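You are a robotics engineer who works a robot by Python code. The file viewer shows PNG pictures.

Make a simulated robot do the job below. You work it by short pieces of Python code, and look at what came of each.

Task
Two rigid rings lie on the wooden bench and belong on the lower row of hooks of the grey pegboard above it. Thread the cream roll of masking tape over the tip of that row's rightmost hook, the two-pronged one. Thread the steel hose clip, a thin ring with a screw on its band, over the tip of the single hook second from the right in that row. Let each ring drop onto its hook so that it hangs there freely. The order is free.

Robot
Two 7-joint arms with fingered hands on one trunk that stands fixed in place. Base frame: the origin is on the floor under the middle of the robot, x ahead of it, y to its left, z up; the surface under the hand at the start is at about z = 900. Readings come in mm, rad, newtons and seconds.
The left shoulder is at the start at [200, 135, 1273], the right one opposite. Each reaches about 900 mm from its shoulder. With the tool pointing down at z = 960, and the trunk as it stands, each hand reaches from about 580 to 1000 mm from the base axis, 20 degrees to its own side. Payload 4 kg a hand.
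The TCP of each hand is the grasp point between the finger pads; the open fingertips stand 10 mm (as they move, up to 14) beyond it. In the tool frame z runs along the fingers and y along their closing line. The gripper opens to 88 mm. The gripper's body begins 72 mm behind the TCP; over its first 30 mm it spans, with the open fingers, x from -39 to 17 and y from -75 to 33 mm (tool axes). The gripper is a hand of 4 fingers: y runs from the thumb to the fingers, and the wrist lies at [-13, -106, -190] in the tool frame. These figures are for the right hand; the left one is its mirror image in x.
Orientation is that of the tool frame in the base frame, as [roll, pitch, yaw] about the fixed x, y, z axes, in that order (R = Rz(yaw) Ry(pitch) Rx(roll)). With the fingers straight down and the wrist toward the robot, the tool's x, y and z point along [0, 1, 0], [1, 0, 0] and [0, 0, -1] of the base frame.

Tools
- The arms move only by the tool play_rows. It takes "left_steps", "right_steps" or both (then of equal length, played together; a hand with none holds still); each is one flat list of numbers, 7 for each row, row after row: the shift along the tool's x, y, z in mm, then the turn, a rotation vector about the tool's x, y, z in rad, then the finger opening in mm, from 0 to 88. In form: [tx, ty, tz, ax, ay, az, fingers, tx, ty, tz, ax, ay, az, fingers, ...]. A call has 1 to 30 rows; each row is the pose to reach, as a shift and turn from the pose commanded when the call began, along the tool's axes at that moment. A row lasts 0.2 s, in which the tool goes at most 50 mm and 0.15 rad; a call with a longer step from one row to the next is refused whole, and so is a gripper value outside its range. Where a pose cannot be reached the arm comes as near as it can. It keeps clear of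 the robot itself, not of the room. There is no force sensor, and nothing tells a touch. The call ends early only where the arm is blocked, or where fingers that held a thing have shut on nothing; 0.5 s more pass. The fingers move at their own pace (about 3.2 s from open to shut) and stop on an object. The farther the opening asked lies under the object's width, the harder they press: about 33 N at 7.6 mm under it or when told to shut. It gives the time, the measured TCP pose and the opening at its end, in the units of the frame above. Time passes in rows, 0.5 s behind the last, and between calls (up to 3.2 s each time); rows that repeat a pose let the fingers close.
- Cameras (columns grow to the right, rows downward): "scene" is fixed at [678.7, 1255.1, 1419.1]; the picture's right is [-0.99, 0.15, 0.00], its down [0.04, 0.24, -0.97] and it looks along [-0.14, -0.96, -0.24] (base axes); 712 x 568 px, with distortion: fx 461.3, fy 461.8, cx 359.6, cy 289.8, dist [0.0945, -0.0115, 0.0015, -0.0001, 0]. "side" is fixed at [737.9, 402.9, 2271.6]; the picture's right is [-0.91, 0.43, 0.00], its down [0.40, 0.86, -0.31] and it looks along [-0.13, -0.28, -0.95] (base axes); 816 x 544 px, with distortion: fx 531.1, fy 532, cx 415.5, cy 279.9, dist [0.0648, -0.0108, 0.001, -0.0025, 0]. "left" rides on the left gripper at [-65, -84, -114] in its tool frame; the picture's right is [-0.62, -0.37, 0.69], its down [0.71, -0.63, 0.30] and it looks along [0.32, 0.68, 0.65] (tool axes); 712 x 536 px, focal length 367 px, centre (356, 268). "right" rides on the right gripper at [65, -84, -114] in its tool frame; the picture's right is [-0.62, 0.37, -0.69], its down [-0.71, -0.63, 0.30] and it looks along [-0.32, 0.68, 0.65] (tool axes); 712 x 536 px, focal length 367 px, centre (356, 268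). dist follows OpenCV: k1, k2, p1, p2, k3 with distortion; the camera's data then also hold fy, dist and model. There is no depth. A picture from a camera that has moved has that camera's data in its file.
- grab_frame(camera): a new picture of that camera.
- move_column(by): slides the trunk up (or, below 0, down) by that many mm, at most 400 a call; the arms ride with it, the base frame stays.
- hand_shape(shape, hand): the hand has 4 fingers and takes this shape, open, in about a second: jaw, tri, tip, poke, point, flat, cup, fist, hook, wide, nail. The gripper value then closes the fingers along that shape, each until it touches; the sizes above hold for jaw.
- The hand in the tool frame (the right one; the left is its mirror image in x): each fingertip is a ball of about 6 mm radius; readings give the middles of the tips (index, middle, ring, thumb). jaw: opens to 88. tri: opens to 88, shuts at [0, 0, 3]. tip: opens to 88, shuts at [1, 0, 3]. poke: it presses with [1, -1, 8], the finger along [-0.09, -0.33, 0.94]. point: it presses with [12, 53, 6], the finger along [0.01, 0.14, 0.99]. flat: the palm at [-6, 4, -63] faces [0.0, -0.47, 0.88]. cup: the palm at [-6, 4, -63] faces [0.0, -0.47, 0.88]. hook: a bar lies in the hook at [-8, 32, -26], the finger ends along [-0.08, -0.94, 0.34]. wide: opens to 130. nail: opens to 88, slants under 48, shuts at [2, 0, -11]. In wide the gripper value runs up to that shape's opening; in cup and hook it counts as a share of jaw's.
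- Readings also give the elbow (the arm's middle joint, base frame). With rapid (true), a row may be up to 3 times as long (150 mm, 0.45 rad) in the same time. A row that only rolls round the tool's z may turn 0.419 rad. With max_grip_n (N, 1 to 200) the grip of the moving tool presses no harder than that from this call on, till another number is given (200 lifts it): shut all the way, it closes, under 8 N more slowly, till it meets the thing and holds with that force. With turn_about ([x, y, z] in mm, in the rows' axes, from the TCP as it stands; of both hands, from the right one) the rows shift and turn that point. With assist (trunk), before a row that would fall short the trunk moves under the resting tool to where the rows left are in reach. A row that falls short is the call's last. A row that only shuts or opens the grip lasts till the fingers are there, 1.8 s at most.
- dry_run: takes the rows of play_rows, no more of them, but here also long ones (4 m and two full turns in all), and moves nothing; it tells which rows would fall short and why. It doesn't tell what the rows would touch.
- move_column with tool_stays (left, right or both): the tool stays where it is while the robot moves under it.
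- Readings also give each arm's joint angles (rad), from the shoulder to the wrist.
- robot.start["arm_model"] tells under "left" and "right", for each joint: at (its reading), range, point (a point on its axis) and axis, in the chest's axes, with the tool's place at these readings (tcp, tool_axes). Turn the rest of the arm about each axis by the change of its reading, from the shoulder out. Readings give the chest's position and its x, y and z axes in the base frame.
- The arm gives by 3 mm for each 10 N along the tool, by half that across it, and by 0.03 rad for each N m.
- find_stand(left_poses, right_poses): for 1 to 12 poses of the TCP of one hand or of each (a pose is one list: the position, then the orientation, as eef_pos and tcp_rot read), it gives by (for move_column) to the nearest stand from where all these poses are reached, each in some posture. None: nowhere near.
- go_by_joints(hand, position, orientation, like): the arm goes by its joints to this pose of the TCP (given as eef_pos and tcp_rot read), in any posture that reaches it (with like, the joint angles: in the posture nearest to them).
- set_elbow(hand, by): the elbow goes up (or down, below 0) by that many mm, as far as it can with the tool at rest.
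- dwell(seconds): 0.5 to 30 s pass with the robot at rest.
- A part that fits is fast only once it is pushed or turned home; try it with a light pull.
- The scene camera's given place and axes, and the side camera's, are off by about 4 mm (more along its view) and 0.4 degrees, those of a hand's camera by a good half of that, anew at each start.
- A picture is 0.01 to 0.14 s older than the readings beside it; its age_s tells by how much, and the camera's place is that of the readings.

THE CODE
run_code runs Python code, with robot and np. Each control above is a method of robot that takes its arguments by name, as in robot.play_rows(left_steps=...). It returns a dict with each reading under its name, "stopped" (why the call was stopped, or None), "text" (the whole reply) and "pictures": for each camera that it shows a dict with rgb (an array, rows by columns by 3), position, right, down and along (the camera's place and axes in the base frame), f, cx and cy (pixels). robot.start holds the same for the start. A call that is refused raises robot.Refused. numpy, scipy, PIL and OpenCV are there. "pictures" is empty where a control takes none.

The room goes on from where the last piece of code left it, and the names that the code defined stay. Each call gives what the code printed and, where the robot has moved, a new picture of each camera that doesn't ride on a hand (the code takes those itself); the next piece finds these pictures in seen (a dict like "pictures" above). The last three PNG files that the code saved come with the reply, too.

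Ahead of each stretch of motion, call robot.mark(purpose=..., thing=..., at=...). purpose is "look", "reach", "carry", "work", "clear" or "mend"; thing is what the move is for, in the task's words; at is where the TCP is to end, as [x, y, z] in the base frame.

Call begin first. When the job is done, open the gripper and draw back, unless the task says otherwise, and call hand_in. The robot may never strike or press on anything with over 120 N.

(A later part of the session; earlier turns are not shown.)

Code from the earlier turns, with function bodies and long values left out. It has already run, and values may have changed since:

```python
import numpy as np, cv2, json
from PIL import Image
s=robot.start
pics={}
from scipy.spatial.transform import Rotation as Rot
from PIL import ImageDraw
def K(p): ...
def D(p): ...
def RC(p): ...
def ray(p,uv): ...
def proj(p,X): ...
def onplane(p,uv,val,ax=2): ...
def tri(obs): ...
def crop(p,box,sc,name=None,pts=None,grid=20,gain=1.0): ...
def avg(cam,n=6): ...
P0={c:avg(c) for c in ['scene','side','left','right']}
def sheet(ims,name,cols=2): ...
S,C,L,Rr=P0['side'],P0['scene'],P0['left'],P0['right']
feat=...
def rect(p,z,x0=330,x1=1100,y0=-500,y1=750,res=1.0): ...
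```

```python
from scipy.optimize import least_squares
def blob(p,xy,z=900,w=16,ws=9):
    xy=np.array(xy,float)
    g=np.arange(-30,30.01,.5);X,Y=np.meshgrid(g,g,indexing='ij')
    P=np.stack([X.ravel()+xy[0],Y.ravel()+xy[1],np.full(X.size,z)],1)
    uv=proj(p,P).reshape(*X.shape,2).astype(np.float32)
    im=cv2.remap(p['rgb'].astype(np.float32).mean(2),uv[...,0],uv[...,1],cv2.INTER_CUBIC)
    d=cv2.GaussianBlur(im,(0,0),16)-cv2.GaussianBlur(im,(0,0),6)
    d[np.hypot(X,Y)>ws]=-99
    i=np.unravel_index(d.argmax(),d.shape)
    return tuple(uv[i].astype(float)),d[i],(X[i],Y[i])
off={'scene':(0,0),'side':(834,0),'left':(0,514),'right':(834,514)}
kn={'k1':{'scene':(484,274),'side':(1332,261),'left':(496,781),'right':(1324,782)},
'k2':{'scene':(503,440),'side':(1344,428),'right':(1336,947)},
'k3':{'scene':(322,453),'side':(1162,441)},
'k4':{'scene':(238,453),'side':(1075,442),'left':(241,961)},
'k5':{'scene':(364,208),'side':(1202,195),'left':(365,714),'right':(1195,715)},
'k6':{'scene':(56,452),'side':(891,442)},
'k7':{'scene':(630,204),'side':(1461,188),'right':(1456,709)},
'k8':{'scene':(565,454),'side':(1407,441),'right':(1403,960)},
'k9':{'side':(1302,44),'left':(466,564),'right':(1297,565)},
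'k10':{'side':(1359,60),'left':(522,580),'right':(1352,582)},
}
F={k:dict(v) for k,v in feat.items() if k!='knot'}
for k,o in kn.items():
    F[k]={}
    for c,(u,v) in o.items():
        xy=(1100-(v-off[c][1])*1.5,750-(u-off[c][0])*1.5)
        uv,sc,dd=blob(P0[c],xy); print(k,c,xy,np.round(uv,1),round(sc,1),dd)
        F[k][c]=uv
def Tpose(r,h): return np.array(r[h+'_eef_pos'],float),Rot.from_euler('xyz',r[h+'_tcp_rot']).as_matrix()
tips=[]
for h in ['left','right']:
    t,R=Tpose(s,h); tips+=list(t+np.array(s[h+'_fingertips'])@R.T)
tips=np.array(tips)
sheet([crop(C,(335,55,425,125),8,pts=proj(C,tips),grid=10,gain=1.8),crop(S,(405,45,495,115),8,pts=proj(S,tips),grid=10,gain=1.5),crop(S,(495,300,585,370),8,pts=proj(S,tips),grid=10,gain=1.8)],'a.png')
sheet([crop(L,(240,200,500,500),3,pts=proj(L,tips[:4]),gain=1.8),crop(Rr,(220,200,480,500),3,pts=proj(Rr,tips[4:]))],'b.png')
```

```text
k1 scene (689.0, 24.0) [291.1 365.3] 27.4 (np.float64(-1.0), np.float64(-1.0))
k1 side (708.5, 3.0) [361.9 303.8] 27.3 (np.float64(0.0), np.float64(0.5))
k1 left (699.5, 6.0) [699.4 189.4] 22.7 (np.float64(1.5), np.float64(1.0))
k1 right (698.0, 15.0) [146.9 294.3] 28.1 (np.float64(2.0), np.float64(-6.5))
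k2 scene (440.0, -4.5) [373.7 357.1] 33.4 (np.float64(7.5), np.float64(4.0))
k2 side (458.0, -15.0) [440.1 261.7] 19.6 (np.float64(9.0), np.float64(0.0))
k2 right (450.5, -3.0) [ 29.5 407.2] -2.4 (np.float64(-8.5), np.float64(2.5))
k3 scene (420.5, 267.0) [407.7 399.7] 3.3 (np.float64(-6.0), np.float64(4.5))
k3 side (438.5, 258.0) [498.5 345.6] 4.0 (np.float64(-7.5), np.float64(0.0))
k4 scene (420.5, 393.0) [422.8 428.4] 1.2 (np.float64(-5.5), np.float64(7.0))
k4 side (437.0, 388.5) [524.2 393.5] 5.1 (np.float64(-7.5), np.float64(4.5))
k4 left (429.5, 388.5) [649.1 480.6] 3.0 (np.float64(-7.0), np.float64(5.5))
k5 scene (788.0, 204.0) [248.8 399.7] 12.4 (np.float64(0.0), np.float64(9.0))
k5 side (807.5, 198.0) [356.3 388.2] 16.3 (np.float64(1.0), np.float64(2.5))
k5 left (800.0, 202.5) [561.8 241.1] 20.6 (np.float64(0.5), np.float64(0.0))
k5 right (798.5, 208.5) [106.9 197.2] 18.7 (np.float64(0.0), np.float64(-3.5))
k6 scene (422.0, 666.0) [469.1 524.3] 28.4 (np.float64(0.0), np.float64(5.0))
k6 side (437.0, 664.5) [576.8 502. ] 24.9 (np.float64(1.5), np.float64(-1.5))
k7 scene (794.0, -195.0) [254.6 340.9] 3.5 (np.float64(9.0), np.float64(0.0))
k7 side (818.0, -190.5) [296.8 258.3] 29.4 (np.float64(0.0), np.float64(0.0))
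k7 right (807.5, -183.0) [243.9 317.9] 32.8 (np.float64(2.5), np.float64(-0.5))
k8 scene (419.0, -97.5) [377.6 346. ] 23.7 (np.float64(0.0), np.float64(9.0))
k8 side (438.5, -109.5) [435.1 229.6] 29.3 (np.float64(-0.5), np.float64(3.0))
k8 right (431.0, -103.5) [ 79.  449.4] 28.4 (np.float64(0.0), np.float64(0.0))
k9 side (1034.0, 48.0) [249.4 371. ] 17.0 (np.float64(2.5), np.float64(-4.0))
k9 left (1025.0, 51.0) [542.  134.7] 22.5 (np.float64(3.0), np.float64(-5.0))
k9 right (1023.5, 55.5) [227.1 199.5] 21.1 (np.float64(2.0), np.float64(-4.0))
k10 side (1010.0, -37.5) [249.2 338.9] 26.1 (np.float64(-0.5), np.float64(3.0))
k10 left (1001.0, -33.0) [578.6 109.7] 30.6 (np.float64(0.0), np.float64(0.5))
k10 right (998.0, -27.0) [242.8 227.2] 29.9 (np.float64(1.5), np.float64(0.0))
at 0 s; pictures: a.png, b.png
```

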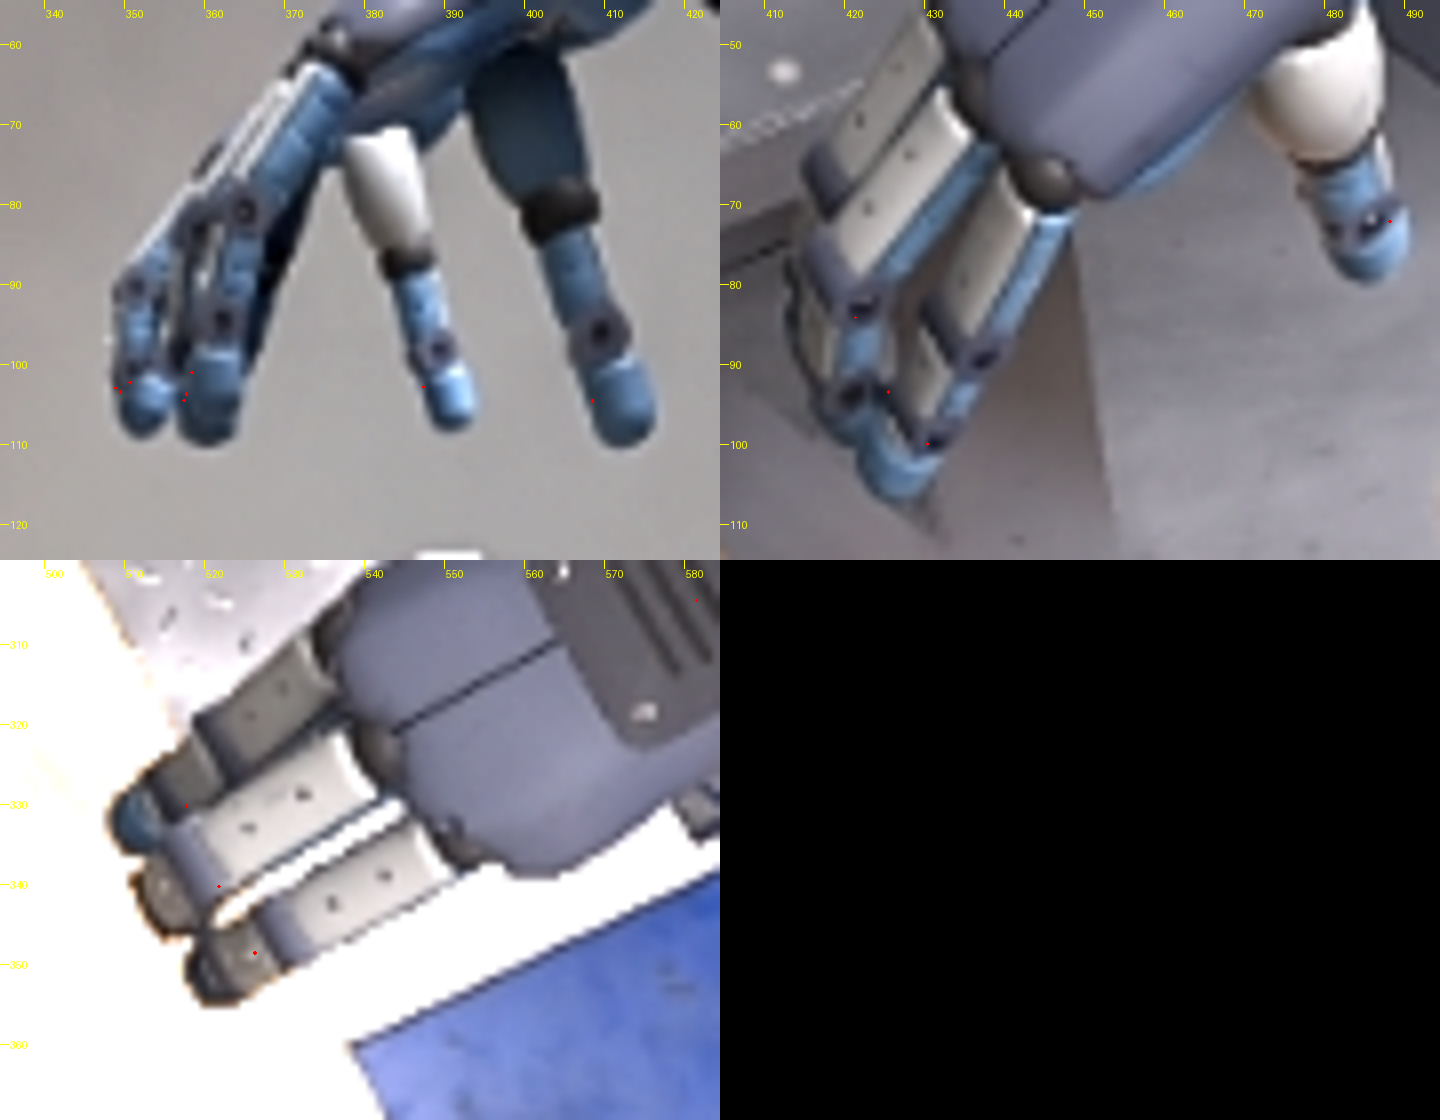

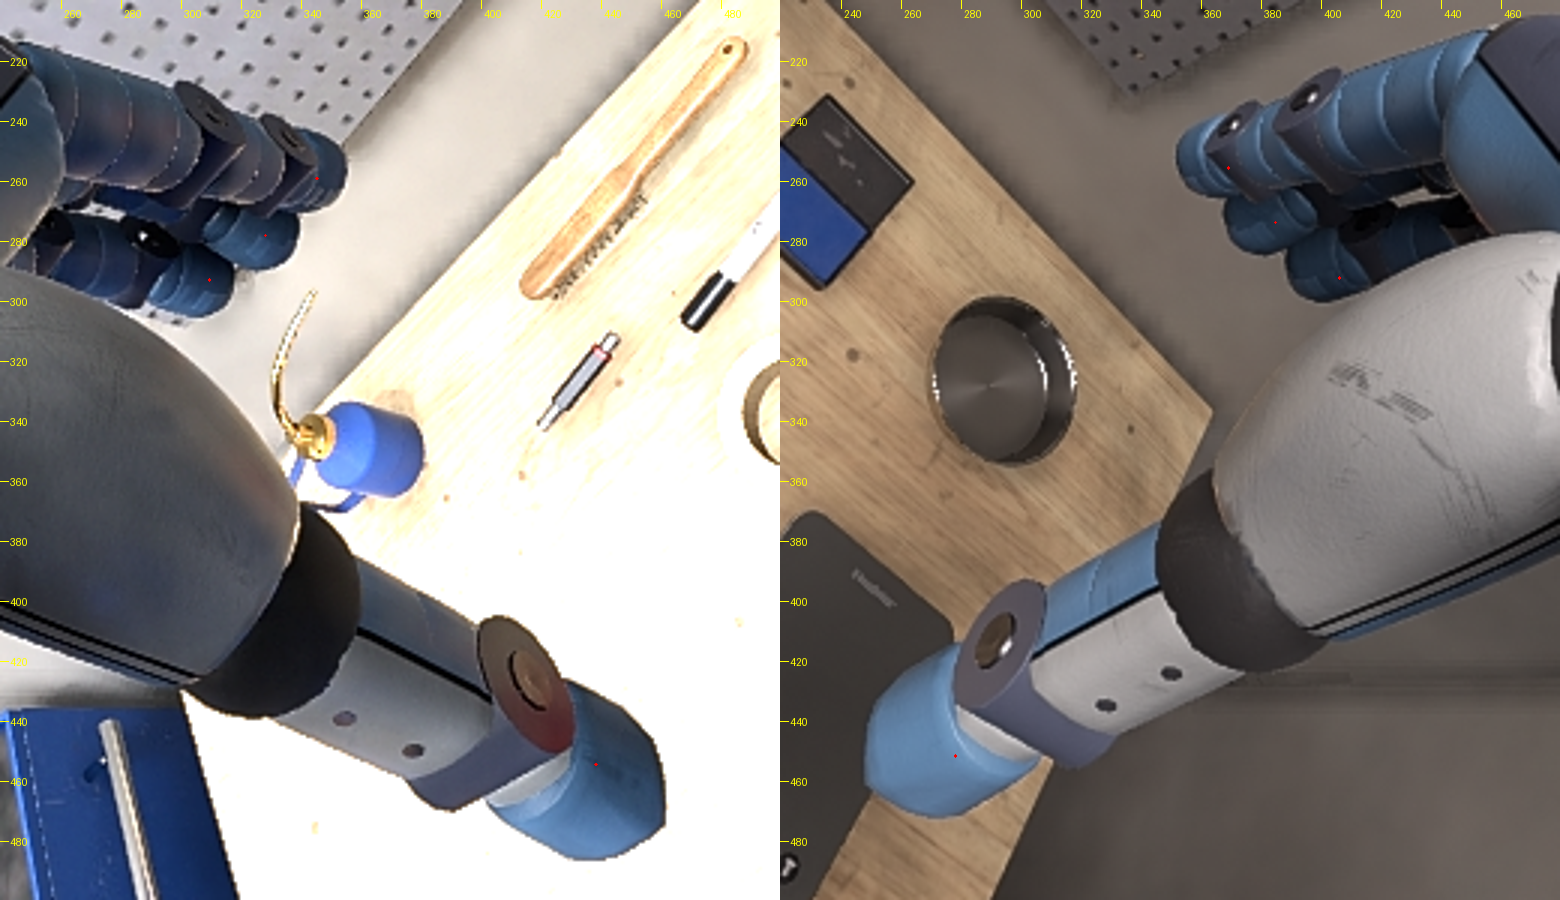

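```python
F={k:dict(v) for k,v in feat.items() if k!='knot'}
for k,o in kn.items():
    d={}
    for c,(u,v) in o.items():
        xy=(1100-(v-off[c][1])*1.5,750-(u-off[c][0])*1.5)
        uv,sc,dd=blob(P0[c],xy,ws=14)
        if sc>12 and np.hypot(*dd)<13: d[c]=uv
    if len(d)>=2: F[k]=d
IM={c:(c,P0[c]) for c in P0}
KN=[('scene',tips[3],(412,105.3)),('scene',tips[7],(390.7,104.5)),('side',tips[7],(485.7,74.7)),('side',tips[4],(426,102.5)),('side',tips[0],(511.8,332)),('side',tips[2],(521.7,351))]
cams=['scene','side','left','right']
def corr(p,e):
    q=dict(p);M=RC(p);M2=Rot.from_rotvec(e[3:]).as_matrix()@M
    q['right'],q['down'],q['along']=M2;q['position']=np.array(p['position'])+M.T@e[:3];return q
def BA(verbose=True):
    global E,X,ZB
    names=list(F);X0=np.array([tri([(IM[i][1],uv) for i,uv in F[k].items()])[0] for k in names])
    def res(v,det=False):
        e={c:v[6*i:6*i+6] for i,c in enumerate(cams)};zb=v[24];Xs=v[25:].reshape(-1,3)
        Q={i:corr(p,e[c]) for i,(c,p) in IM.items()}
        r=[];dd={}
        for k,x in zip(names,Xs):
            for i,uv in F[k].items():
                d=proj(Q[i],x)[0]-uv;r+=list(d/0.5);dd.setdefault(k,{})[i]=np.round(d,1).tolist()
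            if k[0]=='k': r.append((x[2]-zb)/0.5)
        for i,x,uv in KN:
            d=proj(Q[i],x)[0]-uv;r+=list(d/1.2);dd.setdefault('KN',[]).append(np.round(d,1).tolist())
        for c in cams:
            f=1 if c in('scene','side') else .55
            r+=list(e[c][:3]/(np.array([3,3,5])*f))+list(e[c][3:]/(0.006*f))
        r.append((zb-900)/5)
        return dd if det else np.array(r)
    v0=np.r_[np.zeros(24),900,X0.ravel()]
    o=least_squares(res,v0,x_scale=np.r_[np.tile([1,1,1,.002,.002,.002],4),np.ones(len(v0)-24)],loss='soft_l1',f_scale=2)
    v=o.x;E={c:v[6*i:6*i+6] for i,c in enumerate(cams)};ZB=v[24];X=dict(zip(names,v[25:].reshape(-1,3)))
    sd=np.sqrt(np.diag(np.linalg.inv(o.jac.T@o.jac)))
    dd=res(v,True)
    if verbose:
        for c in cams: print(c,E[c][:3],np.degrees(E[c][3:]))
        print('zb',ZB,sd[24])
        for j,k in enumerate(names): print(k,X[k].round(1),sd[25+3*j:28+3*j].round(1),dd[k])
        print(dd['KN'])
BA()
def cc(p,c): return corr(p,E[c])
```

```text
scene [ 1.209 -0.403  0.407] [-0.18   0.504 -0.227]
side [ 1.928 -1.633  0.863] [-0.042 -0.308  0.209]
left [0.071 0.509 0.883] [ 0.079 -0.114  0.043]
right [ 1.686  1.28  -2.528] [ 0.201 -0.078 -0.2  ]
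zb 899.6513910125277 2.48600464800729
dTipR [ 943.3 -108.5 1437.7] [1.8 1.6 1.7] {'side': [-0.2, 0.2], 'right': [-0.1, 0.1], 'scene': [0.4, -0.2]}
dTipL [ 942.8  -86.4 1438.3] [1.8 1.6 1.7] {'side': [-0.3, 0.1], 'right': [-0.2, 0.1], 'scene': [0.3, -0.3]}
dBendR [ 951.5 -108.4 1420.4] [1.8 1.7 1.7] {'side': [0.1, 0.3], 'right': [0.5, 0.0], 'scene': [0.1, 0.2]}
dBendL [ 951.3  -86.5 1420.3] [1.8 1.6 1.7] {'side': [0.3, 0.4], 'right': [0.7, 0.1], 'scene': [-0.0, 0.2]}
dRootR [1018.  -107.8 1418.2] [2.1 1.7 2. ] {'side': [-0.0, -0.1], 'right': [-0.1, -0.0]}
dRootL [1018.1  -85.6 1417.9] [2.  1.7 1.8] {'side': [0.0, -0.2], 'right': [-0.3, 0.1], 'scene': [-0.3, -0.3]}
sTip [ 942.2  155.9 1438.4] [1.6 1.3 1.5] {'side': [-0.1, -0.0], 'right': [0.1, 0.3], 'scene': [0.1, -0.4], 'left': [-0.1, 0.3]}
sBend [ 952.   156.4 1420. ] [1.6 1.3 1.5] {'side': [-0.2, -0.2], 'right': [-0.1, -0.2], 'scene': [0.2, 0.3], 'left': [-0.1, 0.0]}
sRoot [1017.9  156.7 1418.8] [1.8 1.4 1.6] {'side': [-0.3, -0.0], 'right': [-0.2, -0.3], 'scene': [0.1, -0.2], 'left': [0.6, 0.1]}
sTop [1022.1  156.7 1436.1] [1.8 1.4 1.6] {'side': [0.6, -0.1], 'right': [0.2, 0.1], 'scene': [-0.6, 0.4], 'left': [-0.3, -0.2]}
tape [715.8 412.5 923. ] [1.8 1.7 2.5] {'side': [0.1, -0.3], 'scene': [0.2, 0.2], 'left': [-0.3, -0.2]}
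clip [445.9 632.1 908.9] [1.9 2.1 2.7] {'side': [-0.2, 0.1], 'scene': [0.2, -0.0]}
k1 [699.4   6.6 899.6] [1.8 1.8 2.5] {'scene': [-0.1, -0.1], 'side': [-0.1, 0.5], 'left': [0.4, -0.2], 'right': [-0.2, -0.4]}
k2 [458.9 -13.9 899.7] [2.1 2.3 2.5] {'scene': [-0.6, 0.2], 'side': [0.5, -0.2]}
k5 [798.5 202.5 899.7] [1.9 1.6 2.5] {'scene': [-0.1, -0.1], 'side': [-0.2, 0.0], 'left': [0.1, 0.0], 'right': [-0.2, 0.1]}
k6 [427.1 664.8 899.6] [2.  2.  2.5] {'scene': [0.1, -0.0], 'side': [-0.1, 0.1]}
k7 [ 808.4 -187.5  899.7] [2.3 2.3 2.5] {'side': [0.0, 0.1], 'right': [0.0, 0.1]}
k8 [ 428.5 -105.2  899.6] [1.8 2.  2.5] {'scene': [0.1, -0.1], 'side': [-0.1, 0.1], 'right': [0.0, 0.0]}
k9 [1025.8   46.9  899.7] [2.6 1.9 2.5] {'side': [0.0, -0.1], 'left': [-0.1, 0.1], 'right': [0.1, 0.1]}
k10 [999.1 -31.6 899.7] [2.6 2.  2.5] {'side': [-0.0, -0.1], 'left': [-0.1, 0.1], 'right': [0.0, 0.1]}
[[-0.7, 0.8], [-0.4, -0.0], [-0.8, -0.8], [0.9, -1.1], [1.6, 0.2], [0.2, -0.4]]
at 0 s; pictures: none, as the robot has not moved
```

```python
Sc,Cc,Lc,Rc=cc(S,'side'),cc(C,'scene'),cc(L,'left'),cc(Rr,'right')
def circ(c,r,n=(0,0,1),N=40):
    n=np.array(n,float);n/=np.linalg.norm(n);a=np.cross(n,[0.3,0.5,0.81]);a/=np.linalg.norm(a);b=np.cross(n,a)
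    t=np.linspace(0,2*np.pi,N,endpoint=False);return np.array(c)+r*(np.outer(np.cos(t),a)+np.outer(np.sin(t),b))
for p,uvs in [(Sc,[(397.5,453.5),(404.3,453),(437.6,453),(444.5,453.5),(421,428.3),(421,435.3),(421,470.8),(421,478.8)]),(Lc,[(478.5,337),(486.8,337),(525.6,337),(533.7,337),(506,309.2),(506,318),(506,357.2),(506,365.6)])]:
    print([round(np.linalg.norm(onplane(p,uv,923.5)[:2]-[715.8,412.5]),1) for uv in uvs])
tp=np.vstack([circ((715.8,412.5,923.5),57),circ((715.8,412.5,923.5),39),circ((715.8,412.5,899.6),57)])
cp=np.vstack([circ((445.9,632.1,908.9),22),circ((445.9,632.1,899.6),22)])
sheet([crop(S,(545,470,585,510),14,grid=10,pts=proj(Sc,cp[:40])),crop(C,(432,486,472,526),14,grid=10,pts=proj(Cc,cp)),
       crop(S,(386,420,456,490),8,grid=10,pts=proj(Sc,tp)),crop(C,(247,407,317,477),8,grid=10,pts=proj(Cc,tp))],'b.png')
for uv in [(565.5,478.7),(573.3,486.5),(569,483)]: print(onplane(Sc,uv,907))
for uv in [(456.2,494.8),(466,502.5)]: print(onplane(Cc,uv,910))
# other objects
for nm,o in {'spraytop':[(Sc,(284,378)),(Cc,(191,292)),(Lc,(492,126))],'wrenchlow':[(Sc,(172,343)),(Cc,(143,175)),(Rc,(350,56))],'upTipWr':[(Sc,(154.5,275)),(Cc,(167.5,71))],'upTipR':[(Sc,(105.5,161)),(Cc,(181.5,86.5))],'upD':[(Sc,(197.5,401)),(Cc,(145,51))],'third':[(Sc,(259,516)),(Cc,(114.5,165.5))]}.items(): print(nm,*tri(o))
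AM=s['arm_model']
def FK(h,q,chest=None,allp=False):
    m=AM[h];T=np.eye(4);pts=[];axs=[]
    for i in range(7):
        a=np.array(m['axis'][i]);a=a/np.linalg.norm(a);p=np.array(m['point'][i])
        pts.append(T[:3,:3]@p+T[:3,3]);axs.append(T[:3,:3]@a)
        th=q[i]-m['at'][i];Kx=np.array([[0,-a[2],a[1]],[a[2],0,-a[0]],[-a[1],a[0],0]])
        R=np.eye(3)+np.sin(th)*Kx+(1-np.cos(th))*Kx@Kx
        A=np.eye(4);A[:3,:3]=R;A[:3,3]=p-R@p;T=T@A
    c=np.array([200.1,-3.8,1271.6]) if chest is None else np.array([200.1,-3.8,chest])
    CA=np.array(s['chest axes']).T
    t=CA@(T[:3,:3]@np.array(m['tcp'])+T[:3,3])+c;R=CA@T[:3,:3]@np.array(m['tool_axes']).T
    if allp: return t,R,np.array(pts)@CA.T+c,np.array(axs)@CA.T
    return t,R
for h in ['left','right']: print(FK(h,s[h+'_joint angles'],allp=True)[:3]); print(FK(h,np.zeros(7),allp=True))
```

```text
[np.float64(56.6), np.float64(40.3), np.float64(39.6), np.float64(56.1), np.float64(56.8), np.float64(40.7), np.float64(39.1), np.float64(56.5)]
[np.float64(58.7), np.float64(40.2), np.float64(39.0), np.float64(54.1), np.float64(58.0), np.float64(39.5), np.float64(39.7), np.float64(56.1)]
[426.884 608.86  907.   ]
[418.829 631.246 907.   ]
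[424.159 620.446 907.   ]
[428.764 612.186 910.   ]
[419.572 631.429 910.   ]
spraytop [ 914.998  150.182 1156.541] [array([-2.3, -2.7]), array([2. , 0.8]), array([-3.9,  2.9])]
wrenchlow [1010.443   84.185 1419.791] [array([-0.7, -1.9]), array([0.1, 1. ]), array([-0.6, -2.1])]
upTipWr [ 933.137   79.024 1640.854] [array([-0.2,  0.1]), array([0.1, 0. ])]
upTipR [ 942.911  -98.486 1640.312] [array([ 0., -0.]), array([-0., -0.])]
upD [ 932.178  245.952 1640.774] [array([ 0.4, -0.3]), array([-0.3, -0.1])]
third [ 966.483  385.186 1435.967] [array([-0.,  0.]), array([0., 0.])]
(array([ 492.616,  325.838, 1548.007]), array([[ 0.   ,  1.   , -0.   ],
       [ 1.   , -0.   , -0.001],
       [-0.001, -0.   , -1.   ]]), array([[ 199.31 ,  133.816, 1121.389],
       [ 199.4  ,  133.901, 1271.39 ],
       [ 182.134,  124.374, 1377.775],
       [ 168.341,  127.304, 1632.289],
       [ 233.449,  192.023, 1690.671],
       [ 386.73 ,  338.675, 1737.852],
       [ 428.868,  338.579, 1681.905]]))
(array([ 228.879,  121.281, 2166.752]), array([[ 0.   , -0.799,  0.602],
       [ 1.   ,  0.   , -0.   ],
       [ 0.   ,  0.602,  0.799]]), array([[ 199.31 ,  133.816, 1121.389],
       [ 199.43 ,  133.847, 1271.39 ],
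       [ 199.399,  133.842, 1379.588],
       [ 236.399,  133.802, 1631.792],
       [ 199.296,  133.845, 1734.063],
       [ 199.275,  133.888, 1951.384],
       [ 199.277,  133.863, 2021.424]]), array([[-0.,  0.,  1.],
       [ 0.,  1.,  0.],
       [ 0.,  0., -1.],
       [ 0.,  1.,  0.],
       [ 0.,  0., -1.],
       [ 0.,  1.,  0.],
       [ 0.,  0., -1.]]))
(array([ 457.96 ,  -38.047, 1601.064]), array([[-0.001,  1.   ,  0.001],
       [ 1.   ,  0.001, -0.001],
       [-0.001,  0.001, -1.   ]]), array([[ 199.31 , -136.085, 1121.422],
       [ 199.4  , -136.1  , 1271.423],
       [ 159.778, -144.621, 1371.635],
       [  99.356, -152.028, 1619.265],
       [ 169.486, -122.093, 1696.863],
       [ 351.987,  -50.573, 1790.846],
       [ 394.081,  -50.51 , 1734.942]]))
(array([ 228.957, -123.529, 2166.819]), array([[ 0.   , -0.799,  0.602],
       [ 1.   ,  0.   ,  0.   ],
       [-0.   ,  0.602,  0.799]]), array([[ 199.31 , -136.085, 1121.422],
       [ 199.395, -136.119, 1271.423],
       [ 199.361, -136.152, 1379.52 ],
       [ 236.311, -136.154, 1631.831],
       [ 199.246, -136.14 , 1734.115],
       [ 199.306, -136.17 , 1951.497],
       [ 199.338, -136.069, 2021.477]]), array([[ 0., -0., -1.],
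       [ 0.,  1., -0.],
       [-0.,  0.,  1.],
       [ 0.,  1., -0.],
       [ 0.,  0.,  1.],
       [ 0.,  1., -0.],
       [ 0.,  0.,  1.]]))
at 0 s; pictures: b.png
```

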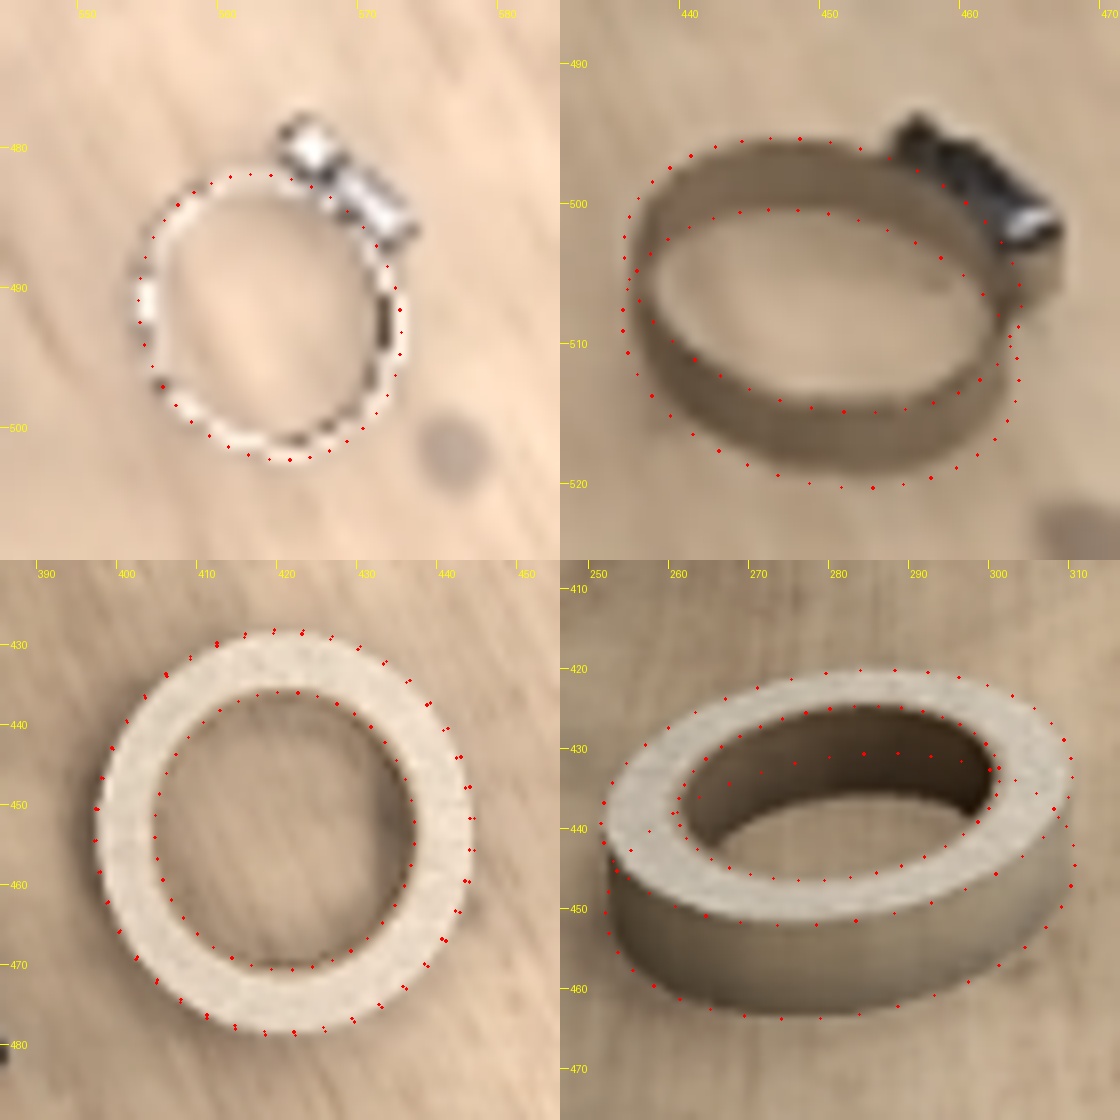

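```python
from scipy.spatial.transform import Slerp
LIM=np.array(AM['left']['range'])
def IK(t,R,q0,h='left',chest=None,it=60):
    q=np.array(q0,float)
    for _ in range(it):
        tt,RR,pts,axs=FK(h,q,chest,True)
        e=np.r_[(t-tt)/300,Rot.from_matrix(R@RR.T).as_rotvec()]
        if np.linalg.norm(e)<1e-4: break
        J=np.vstack([np.cross(axs,tt-pts).T/300,axs.T])
        dq=J.T@np.linalg.solve(J@J.T+1e-3*np.eye(6),e)
        dq*=min(1,0.2/np.abs(dq).max());q=np.clip(q+dq,LIM[:,0]+.02,LIM[:,1]-.02)
    return q,np.linalg.norm(e)
def Rdown(az):
    a=np.radians(az);y=np.array([np.cos(a),np.sin(a),0]);z=np.array([0,0,-1.]);return np.array([np.cross(y,z),y,z]).T
def Ryz(y,z):
    z=np.array(z,float);z/=np.linalg.norm(z);y=np.array(y,float);y-=z*(y@z);y/=np.linalg.norm(y);return np.array([np.cross(y,z),y,z]).T
def track(q,poses,n=12,show=3):
    t0,R0=FK('left',q)
    for t1,R1 in poses:
        sl=Slerp([0,1],Rot.from_matrix([R0,R1]))
        for k in range(1,n+1):
            t=t0+(np.array(t1)-t0)*k/n;q,e=IK(t,sl(k/n).as_matrix(),q)
            if k%show==0: 
                pts=FK('left',q,None,True)[2];print(t.round(0),q.round(2),round(e,3),'elb',pts[3].round(0),'wr',pts[5].round(0))
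        t0,R0=np.array(t1,float),R1;print()
    return q
Rup=Ryz([0,0,1],[1,0,0]);Rside=Ryz([0,1,0],[1,0,0])
az=20;tg=np.array([715.8,412.5,912])-48*Rdown(az)[:,1]
q=track(s['left_joint angles'],[(tg,Rdown(az)),([880,-97,1365],Rup),([985,-97,1340],Rup),([880,-97,1340],Rup),([446,632,1000],Rdown(105)),([446,632,909],Rdown(105)),([446,632,1000],Rdown(105)),([880,156,1428],Rside),([975,156,1403],Rside)])
def rows_from(t0,R0,poses):
    out=[]
    for t,R,g in poses:
        out+=list(R0.T@(np.array(t)-t0))+list(Rot.from_matrix(R0.T@R).as_rotvec())+[g]
    return [float(v) for v in out]
t0,R0=Tpose(s,'left')
print(robot.dry_run(left_steps=rows_from(t0,R0,[(tg+[0,0,80],Rdown(az),45),(tg,Rdown(az),45),(tg+[0,0,80],Rdown(az),45),([880,-97,1365],Rup,45),([985,-97,1340],Rup,45),([880,-97,1340],Rup,45),([446,632,1000],Rdown(105),45),([446,632,909],Rdown(105),45),([446,632,1000],Rdown(105),45),([880,156,1428],Rside,45),([975,156,1403],Rside,45)]))['text'])
```

```text
[ 537.  343. 1389.] [ 0.48 -0.11 -0.24  1.97  0.48  0.8  -0.89] 0.0 elb [ 191.  139. 1634.] wr [ 431.  347. 1579.]
[ 582.  361. 1230.] [ 0.5   0.18 -0.19  2.17  1.04  0.39 -1.42] 0.0 elb [ 285.  189. 1619.] wr [ 475.  355. 1420.]
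[ 626.  379. 1071.] [ 0.47  0.63 -0.18  2.13  2.24  0.38 -2.51] 0.0 elb [ 411.  250. 1541.] wr [ 521.  363. 1261.]
[671. 396. 912.] [ 0.36  1.11 -0.27  1.85  2.6   0.54 -2.62] 0.0 elb [ 513.  262. 1399.] wr [ 567.  372. 1102.]

[ 723.  273. 1025.] [-0.31  1.08 -0.72  2.16  2.84  1.03 -2.35] 0.082 elb [ 522.   58. 1418.] wr [ 553.  247. 1160.]
[ 775.  150. 1138.] [-1.05  2.04 -1.67  2.22  2.84  1.04 -0.96] 0.251 elb [ 393. -127. 1112.] wr [ 564.  127. 1209.]
[ 828.   26. 1252.] [-1.05  2.04 -2.07  2.04  2.84  0.61 -0.64] 0.327 elb [ 392. -136. 1124.] wr [ 605.   27. 1303.]
[ 880.  -97. 1365.] [-0.79  2.04 -2.55  1.62  2.84  0.1  -0.29] 0.53 elb [ 449.  -91. 1136.] wr [ 675.  -63. 1364.]

[ 906.  -97. 1359.] [-0.75  2.04 -2.55  1.48  2.84  0.02 -0.27] 0.426 elb [ 460.  -78. 1136.] wr [ 709.  -68. 1339.]
[ 932.  -97. 1352.] [-0.72  2.04 -2.52  1.32  2.5  -0.09  0.03] 0.264 elb [ 465.  -72. 1136.] wr [ 740.  -82. 1303.]
[ 959.  -97. 1346.] [-0.74  2.03 -2.35  1.15  2.21 -0.24  0.18] 0.0 elb [ 465.  -73. 1136.] wr [ 769.  -84. 1240.]
[ 985.  -97. 1340.] [-0.7   1.94 -2.27  0.98  2.23 -0.35  0.08] 0.0 elb [ 482.  -66. 1163.] wr [ 795.  -84. 1234.]

[ 959.  -97. 1340.] [-0.74  2.03 -2.34  1.15  2.21 -0.25  0.18] 0.0 elb [ 463.  -73. 1134.] wr [ 769.  -84. 1234.]
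[ 932.  -97. 1340.] [-0.85  2.04 -2.22  1.3   1.83 -0.26  0.5 ] 0.008 elb [ 440.  -97. 1129.] wr [ 743.  -85. 1236.]
[ 906.  -97. 1340.] [-0.96  2.04 -2.12  1.43  1.55 -0.3   0.72] 0.0 elb [ 415. -118. 1126.] wr [ 716.  -84. 1234.]
[ 880.  -97. 1340.] [-1.05  2.04 -2.05  1.55  1.37 -0.33  0.86] 0.0 elb [ 392. -135. 1124.] wr [ 690.  -84. 1234.]

[ 772.   85. 1255.] [-1.32  1.8  -1.55  2.11  0.84 -0.34  1.29] 0.0 elb [ 323. -197. 1190.] wr [ 574.    2. 1215.]
[ 663.  268. 1170.] [-1.06  1.35 -1.26  2.42  0.5  -0.52  1.44] 0.0 elb [ 404. -157. 1339.] wr [ 508.  123. 1220.]
[ 554.  450. 1085.] [-0.35  1.08 -1.05  2.37  0.04 -0.53  1.47] 0.0 elb [ 517.   52. 1425.] wr [ 479.  297. 1220.]
[ 446.  632. 1000.] [ 0.52  1.03 -0.63  1.81 -0.4   0.05  1.45] 0.0 elb [ 470.  314. 1431.] wr [ 461.  526. 1190.]

[446. 632. 977.] [ 0.52  1.09 -0.64  1.79 -0.39  0.01  1.47] 0.0 elb [ 479.  317. 1411.] wr [ 461.  526. 1167.]
[446. 632. 954.] [ 0.51  1.15 -0.64  1.77 -0.37 -0.01  1.49] 0.0 elb [ 486.  321. 1390.] wr [ 461.  526. 1144.]
[446. 632. 932.] [ 0.51  1.22 -0.64  1.74 -0.35 -0.04  1.51] 0.0 elb [ 492.  323. 1369.] wr [ 461.  526. 1122.]
[446. 632. 909.] [ 0.51  1.28 -0.64  1.71 -0.33 -0.05  1.52] 0.0 elb [ 497.  325. 1348.] wr [ 461.  526. 1099.]

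[446. 632. 932.] [ 0.51  1.22 -0.64  1.74 -0.35 -0.04  1.51] 0.0 elb [ 492.  323. 1369.] wr [ 461.  526. 1122.]
[446. 632. 954.] [ 0.51  1.15 -0.64  1.77 -0.37 -0.01  1.49] 0.0 elb [ 486.  321. 1390.] wr [ 461.  526. 1144.]
[446. 632. 977.] [ 0.52  1.09 -0.64  1.79 -0.39  0.01  1.47] 0.0 elb [ 479.  318. 1411.] wr [ 461.  526. 1167.]
[ 446.  632. 1000.] [ 0.52  1.03 -0.63  1.81 -0.4   0.05  1.45] 0.0 elb [ 470.  314. 1431.] wr [ 461.  526. 1190.]

[ 554.  513. 1107.] [ 0.14  0.71 -0.74  2.13 -0.26 -0.15  1.57] 0.0 elb [ 449.  195. 1527.] wr [ 492.  399. 1282.]
[ 663.  394. 1214.] [-0.41  0.58 -1.01  2.22  0.04 -0.24  1.66] 0.0 elb [ 408.   76. 1562.] wr [ 534.  277. 1345.]
[ 772.  275. 1321.] [-0.87  0.73 -1.27  2.06  0.39 -0.24  1.77] 0.0 elb [ 387.  -34. 1532.] wr [ 598.  161. 1386.]
[ 880.  156. 1428.] [-0.97  1.17 -1.56  1.64  0.79 -0.04  1.95] 0.0 elb [ 417. -119. 1413.] wr [ 690.   50. 1415.]

[ 904.  156. 1422.] [-0.91  1.23 -1.58  1.55  0.82  0.02  1.98] 0.0 elb [ 437. -112. 1392.] wr [ 714.   50. 1409.]
[ 928.  156. 1416.] [-0.85  1.3  -1.61  1.44  0.86  0.09  2.02] 0.0 elb [ 456. -102. 1369.] wr [ 738.   50. 1403.]
[ 951.  156. 1409.] [-0.78  1.37 -1.67  1.33  0.88  0.16  2.08] 0.0 elb [ 476.  -89. 1346.] wr [ 761.   50. 1397.]
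[ 975.  156. 1403.] [-0.71  1.44 -1.73  1.2   0.89  0.24  2.17] 0.0 elb [ 494.  -70. 1325.] wr [ 785.   50. 1390.]

every row is in reach
left fingertips at the last pose, as now bent (base frame): [[977.0, 207.0, 1408.0], [978.0, 208.0, 1394.0], [975.0, 208.0, 1380.0], [976.0, 108.0, 1403.0]]
at 0 s; pictures: scene, side
```

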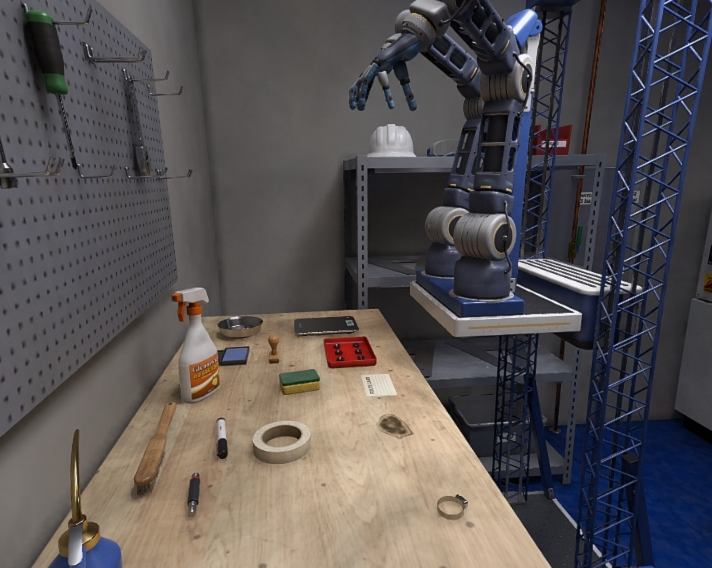

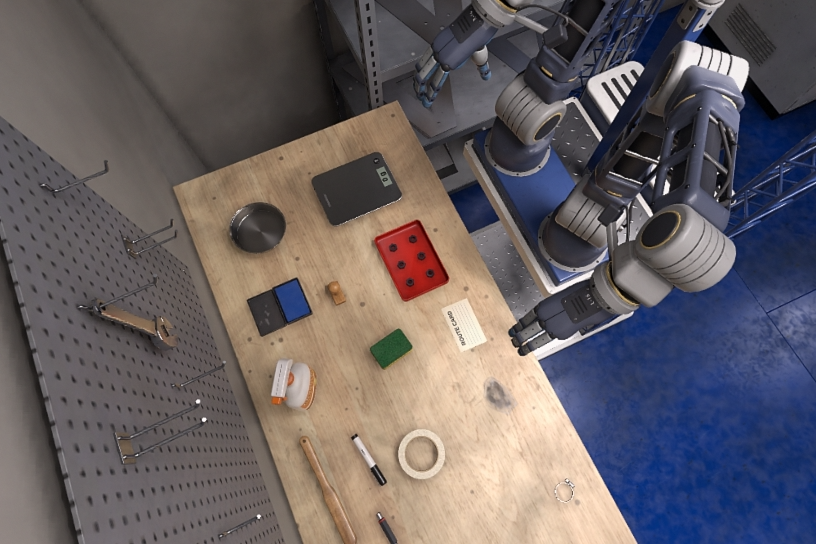

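```python
TC=np.array([715.8,412.5,912])
def trackq(q,poses,n=20):
    t0,R0=FK('left',q);out=[]
    for t1,R1 in poses:
        sl=Slerp([0,1],Rot.from_matrix([R0,R1]))
        for k in range(1,n+1):
            t=t0+(np.array(t1)-t0)*k/n;q,e=IK(t,sl(k/n).as_matrix(),q)
        out.append((q.round(2),round(e,3),FK('left',q,None,True)[2][3].round(0)));t0,R0=np.array(t1,float),R1
    return out
for az in range(0,91,10):
    tg=TC-48*Rdown(az)[:,1]
    print(az,*trackq(s['left_joint angles'],[(tg+[0,0,90],Rdown(az)),(tg,Rdown(az))]))
def IKp(t,R,qp,w=np.ones(7)):
    def f(q):
        tt,RR=FK('left',q);return np.r_[(t-tt),300*Rot.from_matrix(R@RR.T).as_rotvec(),(q-qp)*w*1.0]
    o=least_squares(f,qp,bounds=(LIM[:,0],LIM[:,1]));return o.x
for nm,t,R,qp in [('pre',TC-48*Rdown(30)[:,1]+[0,0,90],Rdown(30),[.5,.9,0,1.9,0,-.4,0]),
  ('tpre',[890,-97,1365],Rup,[-.4,.9,0,1.6,0,-1.3,0]),('tpre2',[890,-97,1365],Rup,[0.1,1,0.6,1.6,-.6,-1.3,0]),
  ('cpre',[446,632,990],Rdown(105),[1,.9,0,1.9,0,-.4,0]),('chook',[890,156,1428],Rside,[0.2,.7,0.4,1.6,0,-.8,1])]:
    q=IKp(np.array(t,float),R,np.array(qp,float));print(nm,q.round(2),FK('left',q,None,True)[2][[3,5]].round(0).tolist())
```

```text
0 (array([ 0.66,  0.89, -0.03,  1.84,  1.86,  0.42, -2.44]), np.float64(0.0), array([ 439.,  320., 1470.])) (array([ 0.61,  1.11, -0.08,  1.75,  2.1 ,  0.51, -2.66]), np.float64(0.0), array([ 475.,  332., 1397.]))
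10 (array([ 0.54,  0.87, -0.11,  1.91,  2.19,  0.41, -2.54]), np.float64(0.0), array([ 454.,  292., 1476.])) (array([ 0.48,  1.11, -0.19,  1.81,  2.37,  0.54, -2.66]), np.float64(0.0), array([ 496.,  297., 1400.]))
20 (array([ 0.38,  0.87, -0.24,  1.95,  2.44,  0.41, -2.52]), np.float64(0.0), array([ 473.,  254., 1476.])) (array([ 0.34,  1.12, -0.29,  1.85,  2.58,  0.55, -2.59]), np.float64(0.0), array([ 516.,  257., 1398.]))
30 (array([ 1.1 ,  1.05,  0.77,  1.97,  0.83, -0.6 , -1.24]), np.float64(0.0), array([ 369.,  412., 1429.])) (array([ 1.09,  1.29,  0.73,  1.87,  0.61, -0.69, -1.18]), np.float64(0.0), array([ 385.,  437., 1344.]))
40 (array([ 0.73,  0.89,  0.35,  1.96,  0.79, -0.48, -0.74]), np.float64(0.0), array([ 433.,  325., 1473.])) (array([ 0.76,  1.13,  0.38,  1.87,  0.62, -0.61, -0.66]), np.float64(0.0), array([ 456.,  359., 1392.]))
50 (array([ 0.17,  0.88, -0.28,  1.93,  0.54, -0.24,  0.02]), np.float64(0.0), array([ 494.,  196., 1473.])) (array([ 0.25,  1.1 , -0.18,  1.84,  0.5 , -0.38,  0.07]), np.float64(0.0), array([ 525.,  223., 1403.]))
60 (array([-0.12,  0.99, -0.6 ,  1.88,  0.03, -0.07,  0.88]), np.float64(0.0), array([ 518.,  118., 1444.])) (array([-0.09,  1.22, -0.56,  1.79,  0.09, -0.18,  0.93]), np.float64(0.0), array([ 549.,  121., 1367.]))
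70 (array([-0.16,  1.02, -0.62,  1.81, -0.54,  0.1 ,  1.64]), np.float64(0.0), array([ 522.,  105., 1434.])) (array([-0.18,  1.27, -0.64,  1.71, -0.47, -0.01,  1.73]), np.float64(0.0), array([ 551.,   94., 1350.]))
80 (array([ 0.04,  0.96, -0.32,  1.72, -0.99,  0.41,  2.11]), np.float64(0.0), array([ 515.,  157., 1449.])) (array([-0.02,  1.2 , -0.4 ,  1.62, -1.02,  0.3 ,  2.27]), np.float64(0.0), array([ 548.,  142., 1370.]))
90 (array([ 0.16,  0.98, -0.11,  1.61, -0.99,  0.65,  2.19]), np.float64(0.0), array([ 514.,  190., 1443.])) (array([ 0.13,  1.19, -0.16,  1.51, -1.04,  0.57,  2.32]), np.float64(0.0), array([ 544.,  186., 1372.]))
pre [ 0.51  0.85 -0.01  1.97  0.01 -0.32  0.01] [[457.0, 277.0, 1482.0], [576.0, 346.0, 1192.0]]
tpre [-0.42  0.89 -0.01  1.51  0.33 -1.52 -0.27] [[477.0, 12.0, 1470.0], [700.0, -84.0, 1259.0]]
tpre2 [-0.02  0.99  0.62  1.51 -0.02 -1.58 -0.64] [[517.0, 105.0, 1444.0], [700.0, -84.0, 1259.0]]
cpre [ 0.5   1.07 -0.67  1.8   0.51  0.03  0.58] [[479.0, 311.0, 1418.0], [461.0, 526.0, 1180.0]]
chook [ 0.16  0.59  0.48  1.6   0.97 -1.13  0.61] [[428.0, 154.0, 1552.0], [700.0, 50.0, 1415.0]]
at 0 s; pictures: none, as the robot has not moved
```

```python
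AZ=42;Rg=Rdown(AZ);tg=TC-48*Rg[:,1]
robot.mark(purpose="reach",thing="cream roll of masking tape",at=[float(v) for v in tg.round(0)])
r=robot.hand_shape(shape='tri',hand='left');print(r['text'])
l=avg('left',3);c=avg('scene',3);sd=avg('side',3)
Image.fromarray(l['rgb']).save('a.png')
sheet([crop(c,(335,25,445,125),7,grid=10,gain=1.8),crop(sd,(495,270,605,370),7,grid=10,gain=1.3)],'b.png')
```

```text
time_s: 0.9
left_eef_pos: [493.4, 323.7, 1550.0]
left_tcp_rot: [-3.14, -0.002, 1.57]
left_finger_gap: 86.2
left_shape: tri
left_fingertips: [[-7.5, 49.4, 1.4], [6.2, 49.9, 2.7], [21.2, -7.9, -41.9], [0.4, -49.6, 1.2]]
left_joint angles: [0.504, -0.183, -0.251, 1.529, 0.396, 1.318, -0.77]
left_elbow: [169.2, 130.2, 1633.0]
right_eef_pos: [459.2, -40.2, 1602.9]
right_tcp_rot: [-3.139, 0.001, 1.57]
right_finger_gap: 87.8
right_shape: jaw
right_fingertips: [[5.3, 48.6, 1.7], [-8.5, 50.0, 2.7], [-23.4, 49.7, -0.6], [-0.5, -50.2, 0.4]]
right_joint angles: [-0.211, -0.384, 0.145, 1.503, -0.162, 1.41, 0.337]
right_elbow: [99.0, -151.6, 1620.0]
trunk travel left (down, up): [-728.0, 42.0]
chest position: [200.0, -3.4, 1271.6]
chest axes: [[1.0, 0.0, -0.0006], [0.0, 1.0, 0.0021], [0.0006, -0.0021, 1.0]]
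at 1 s; pictures: scene, side, a.png, b.png
```

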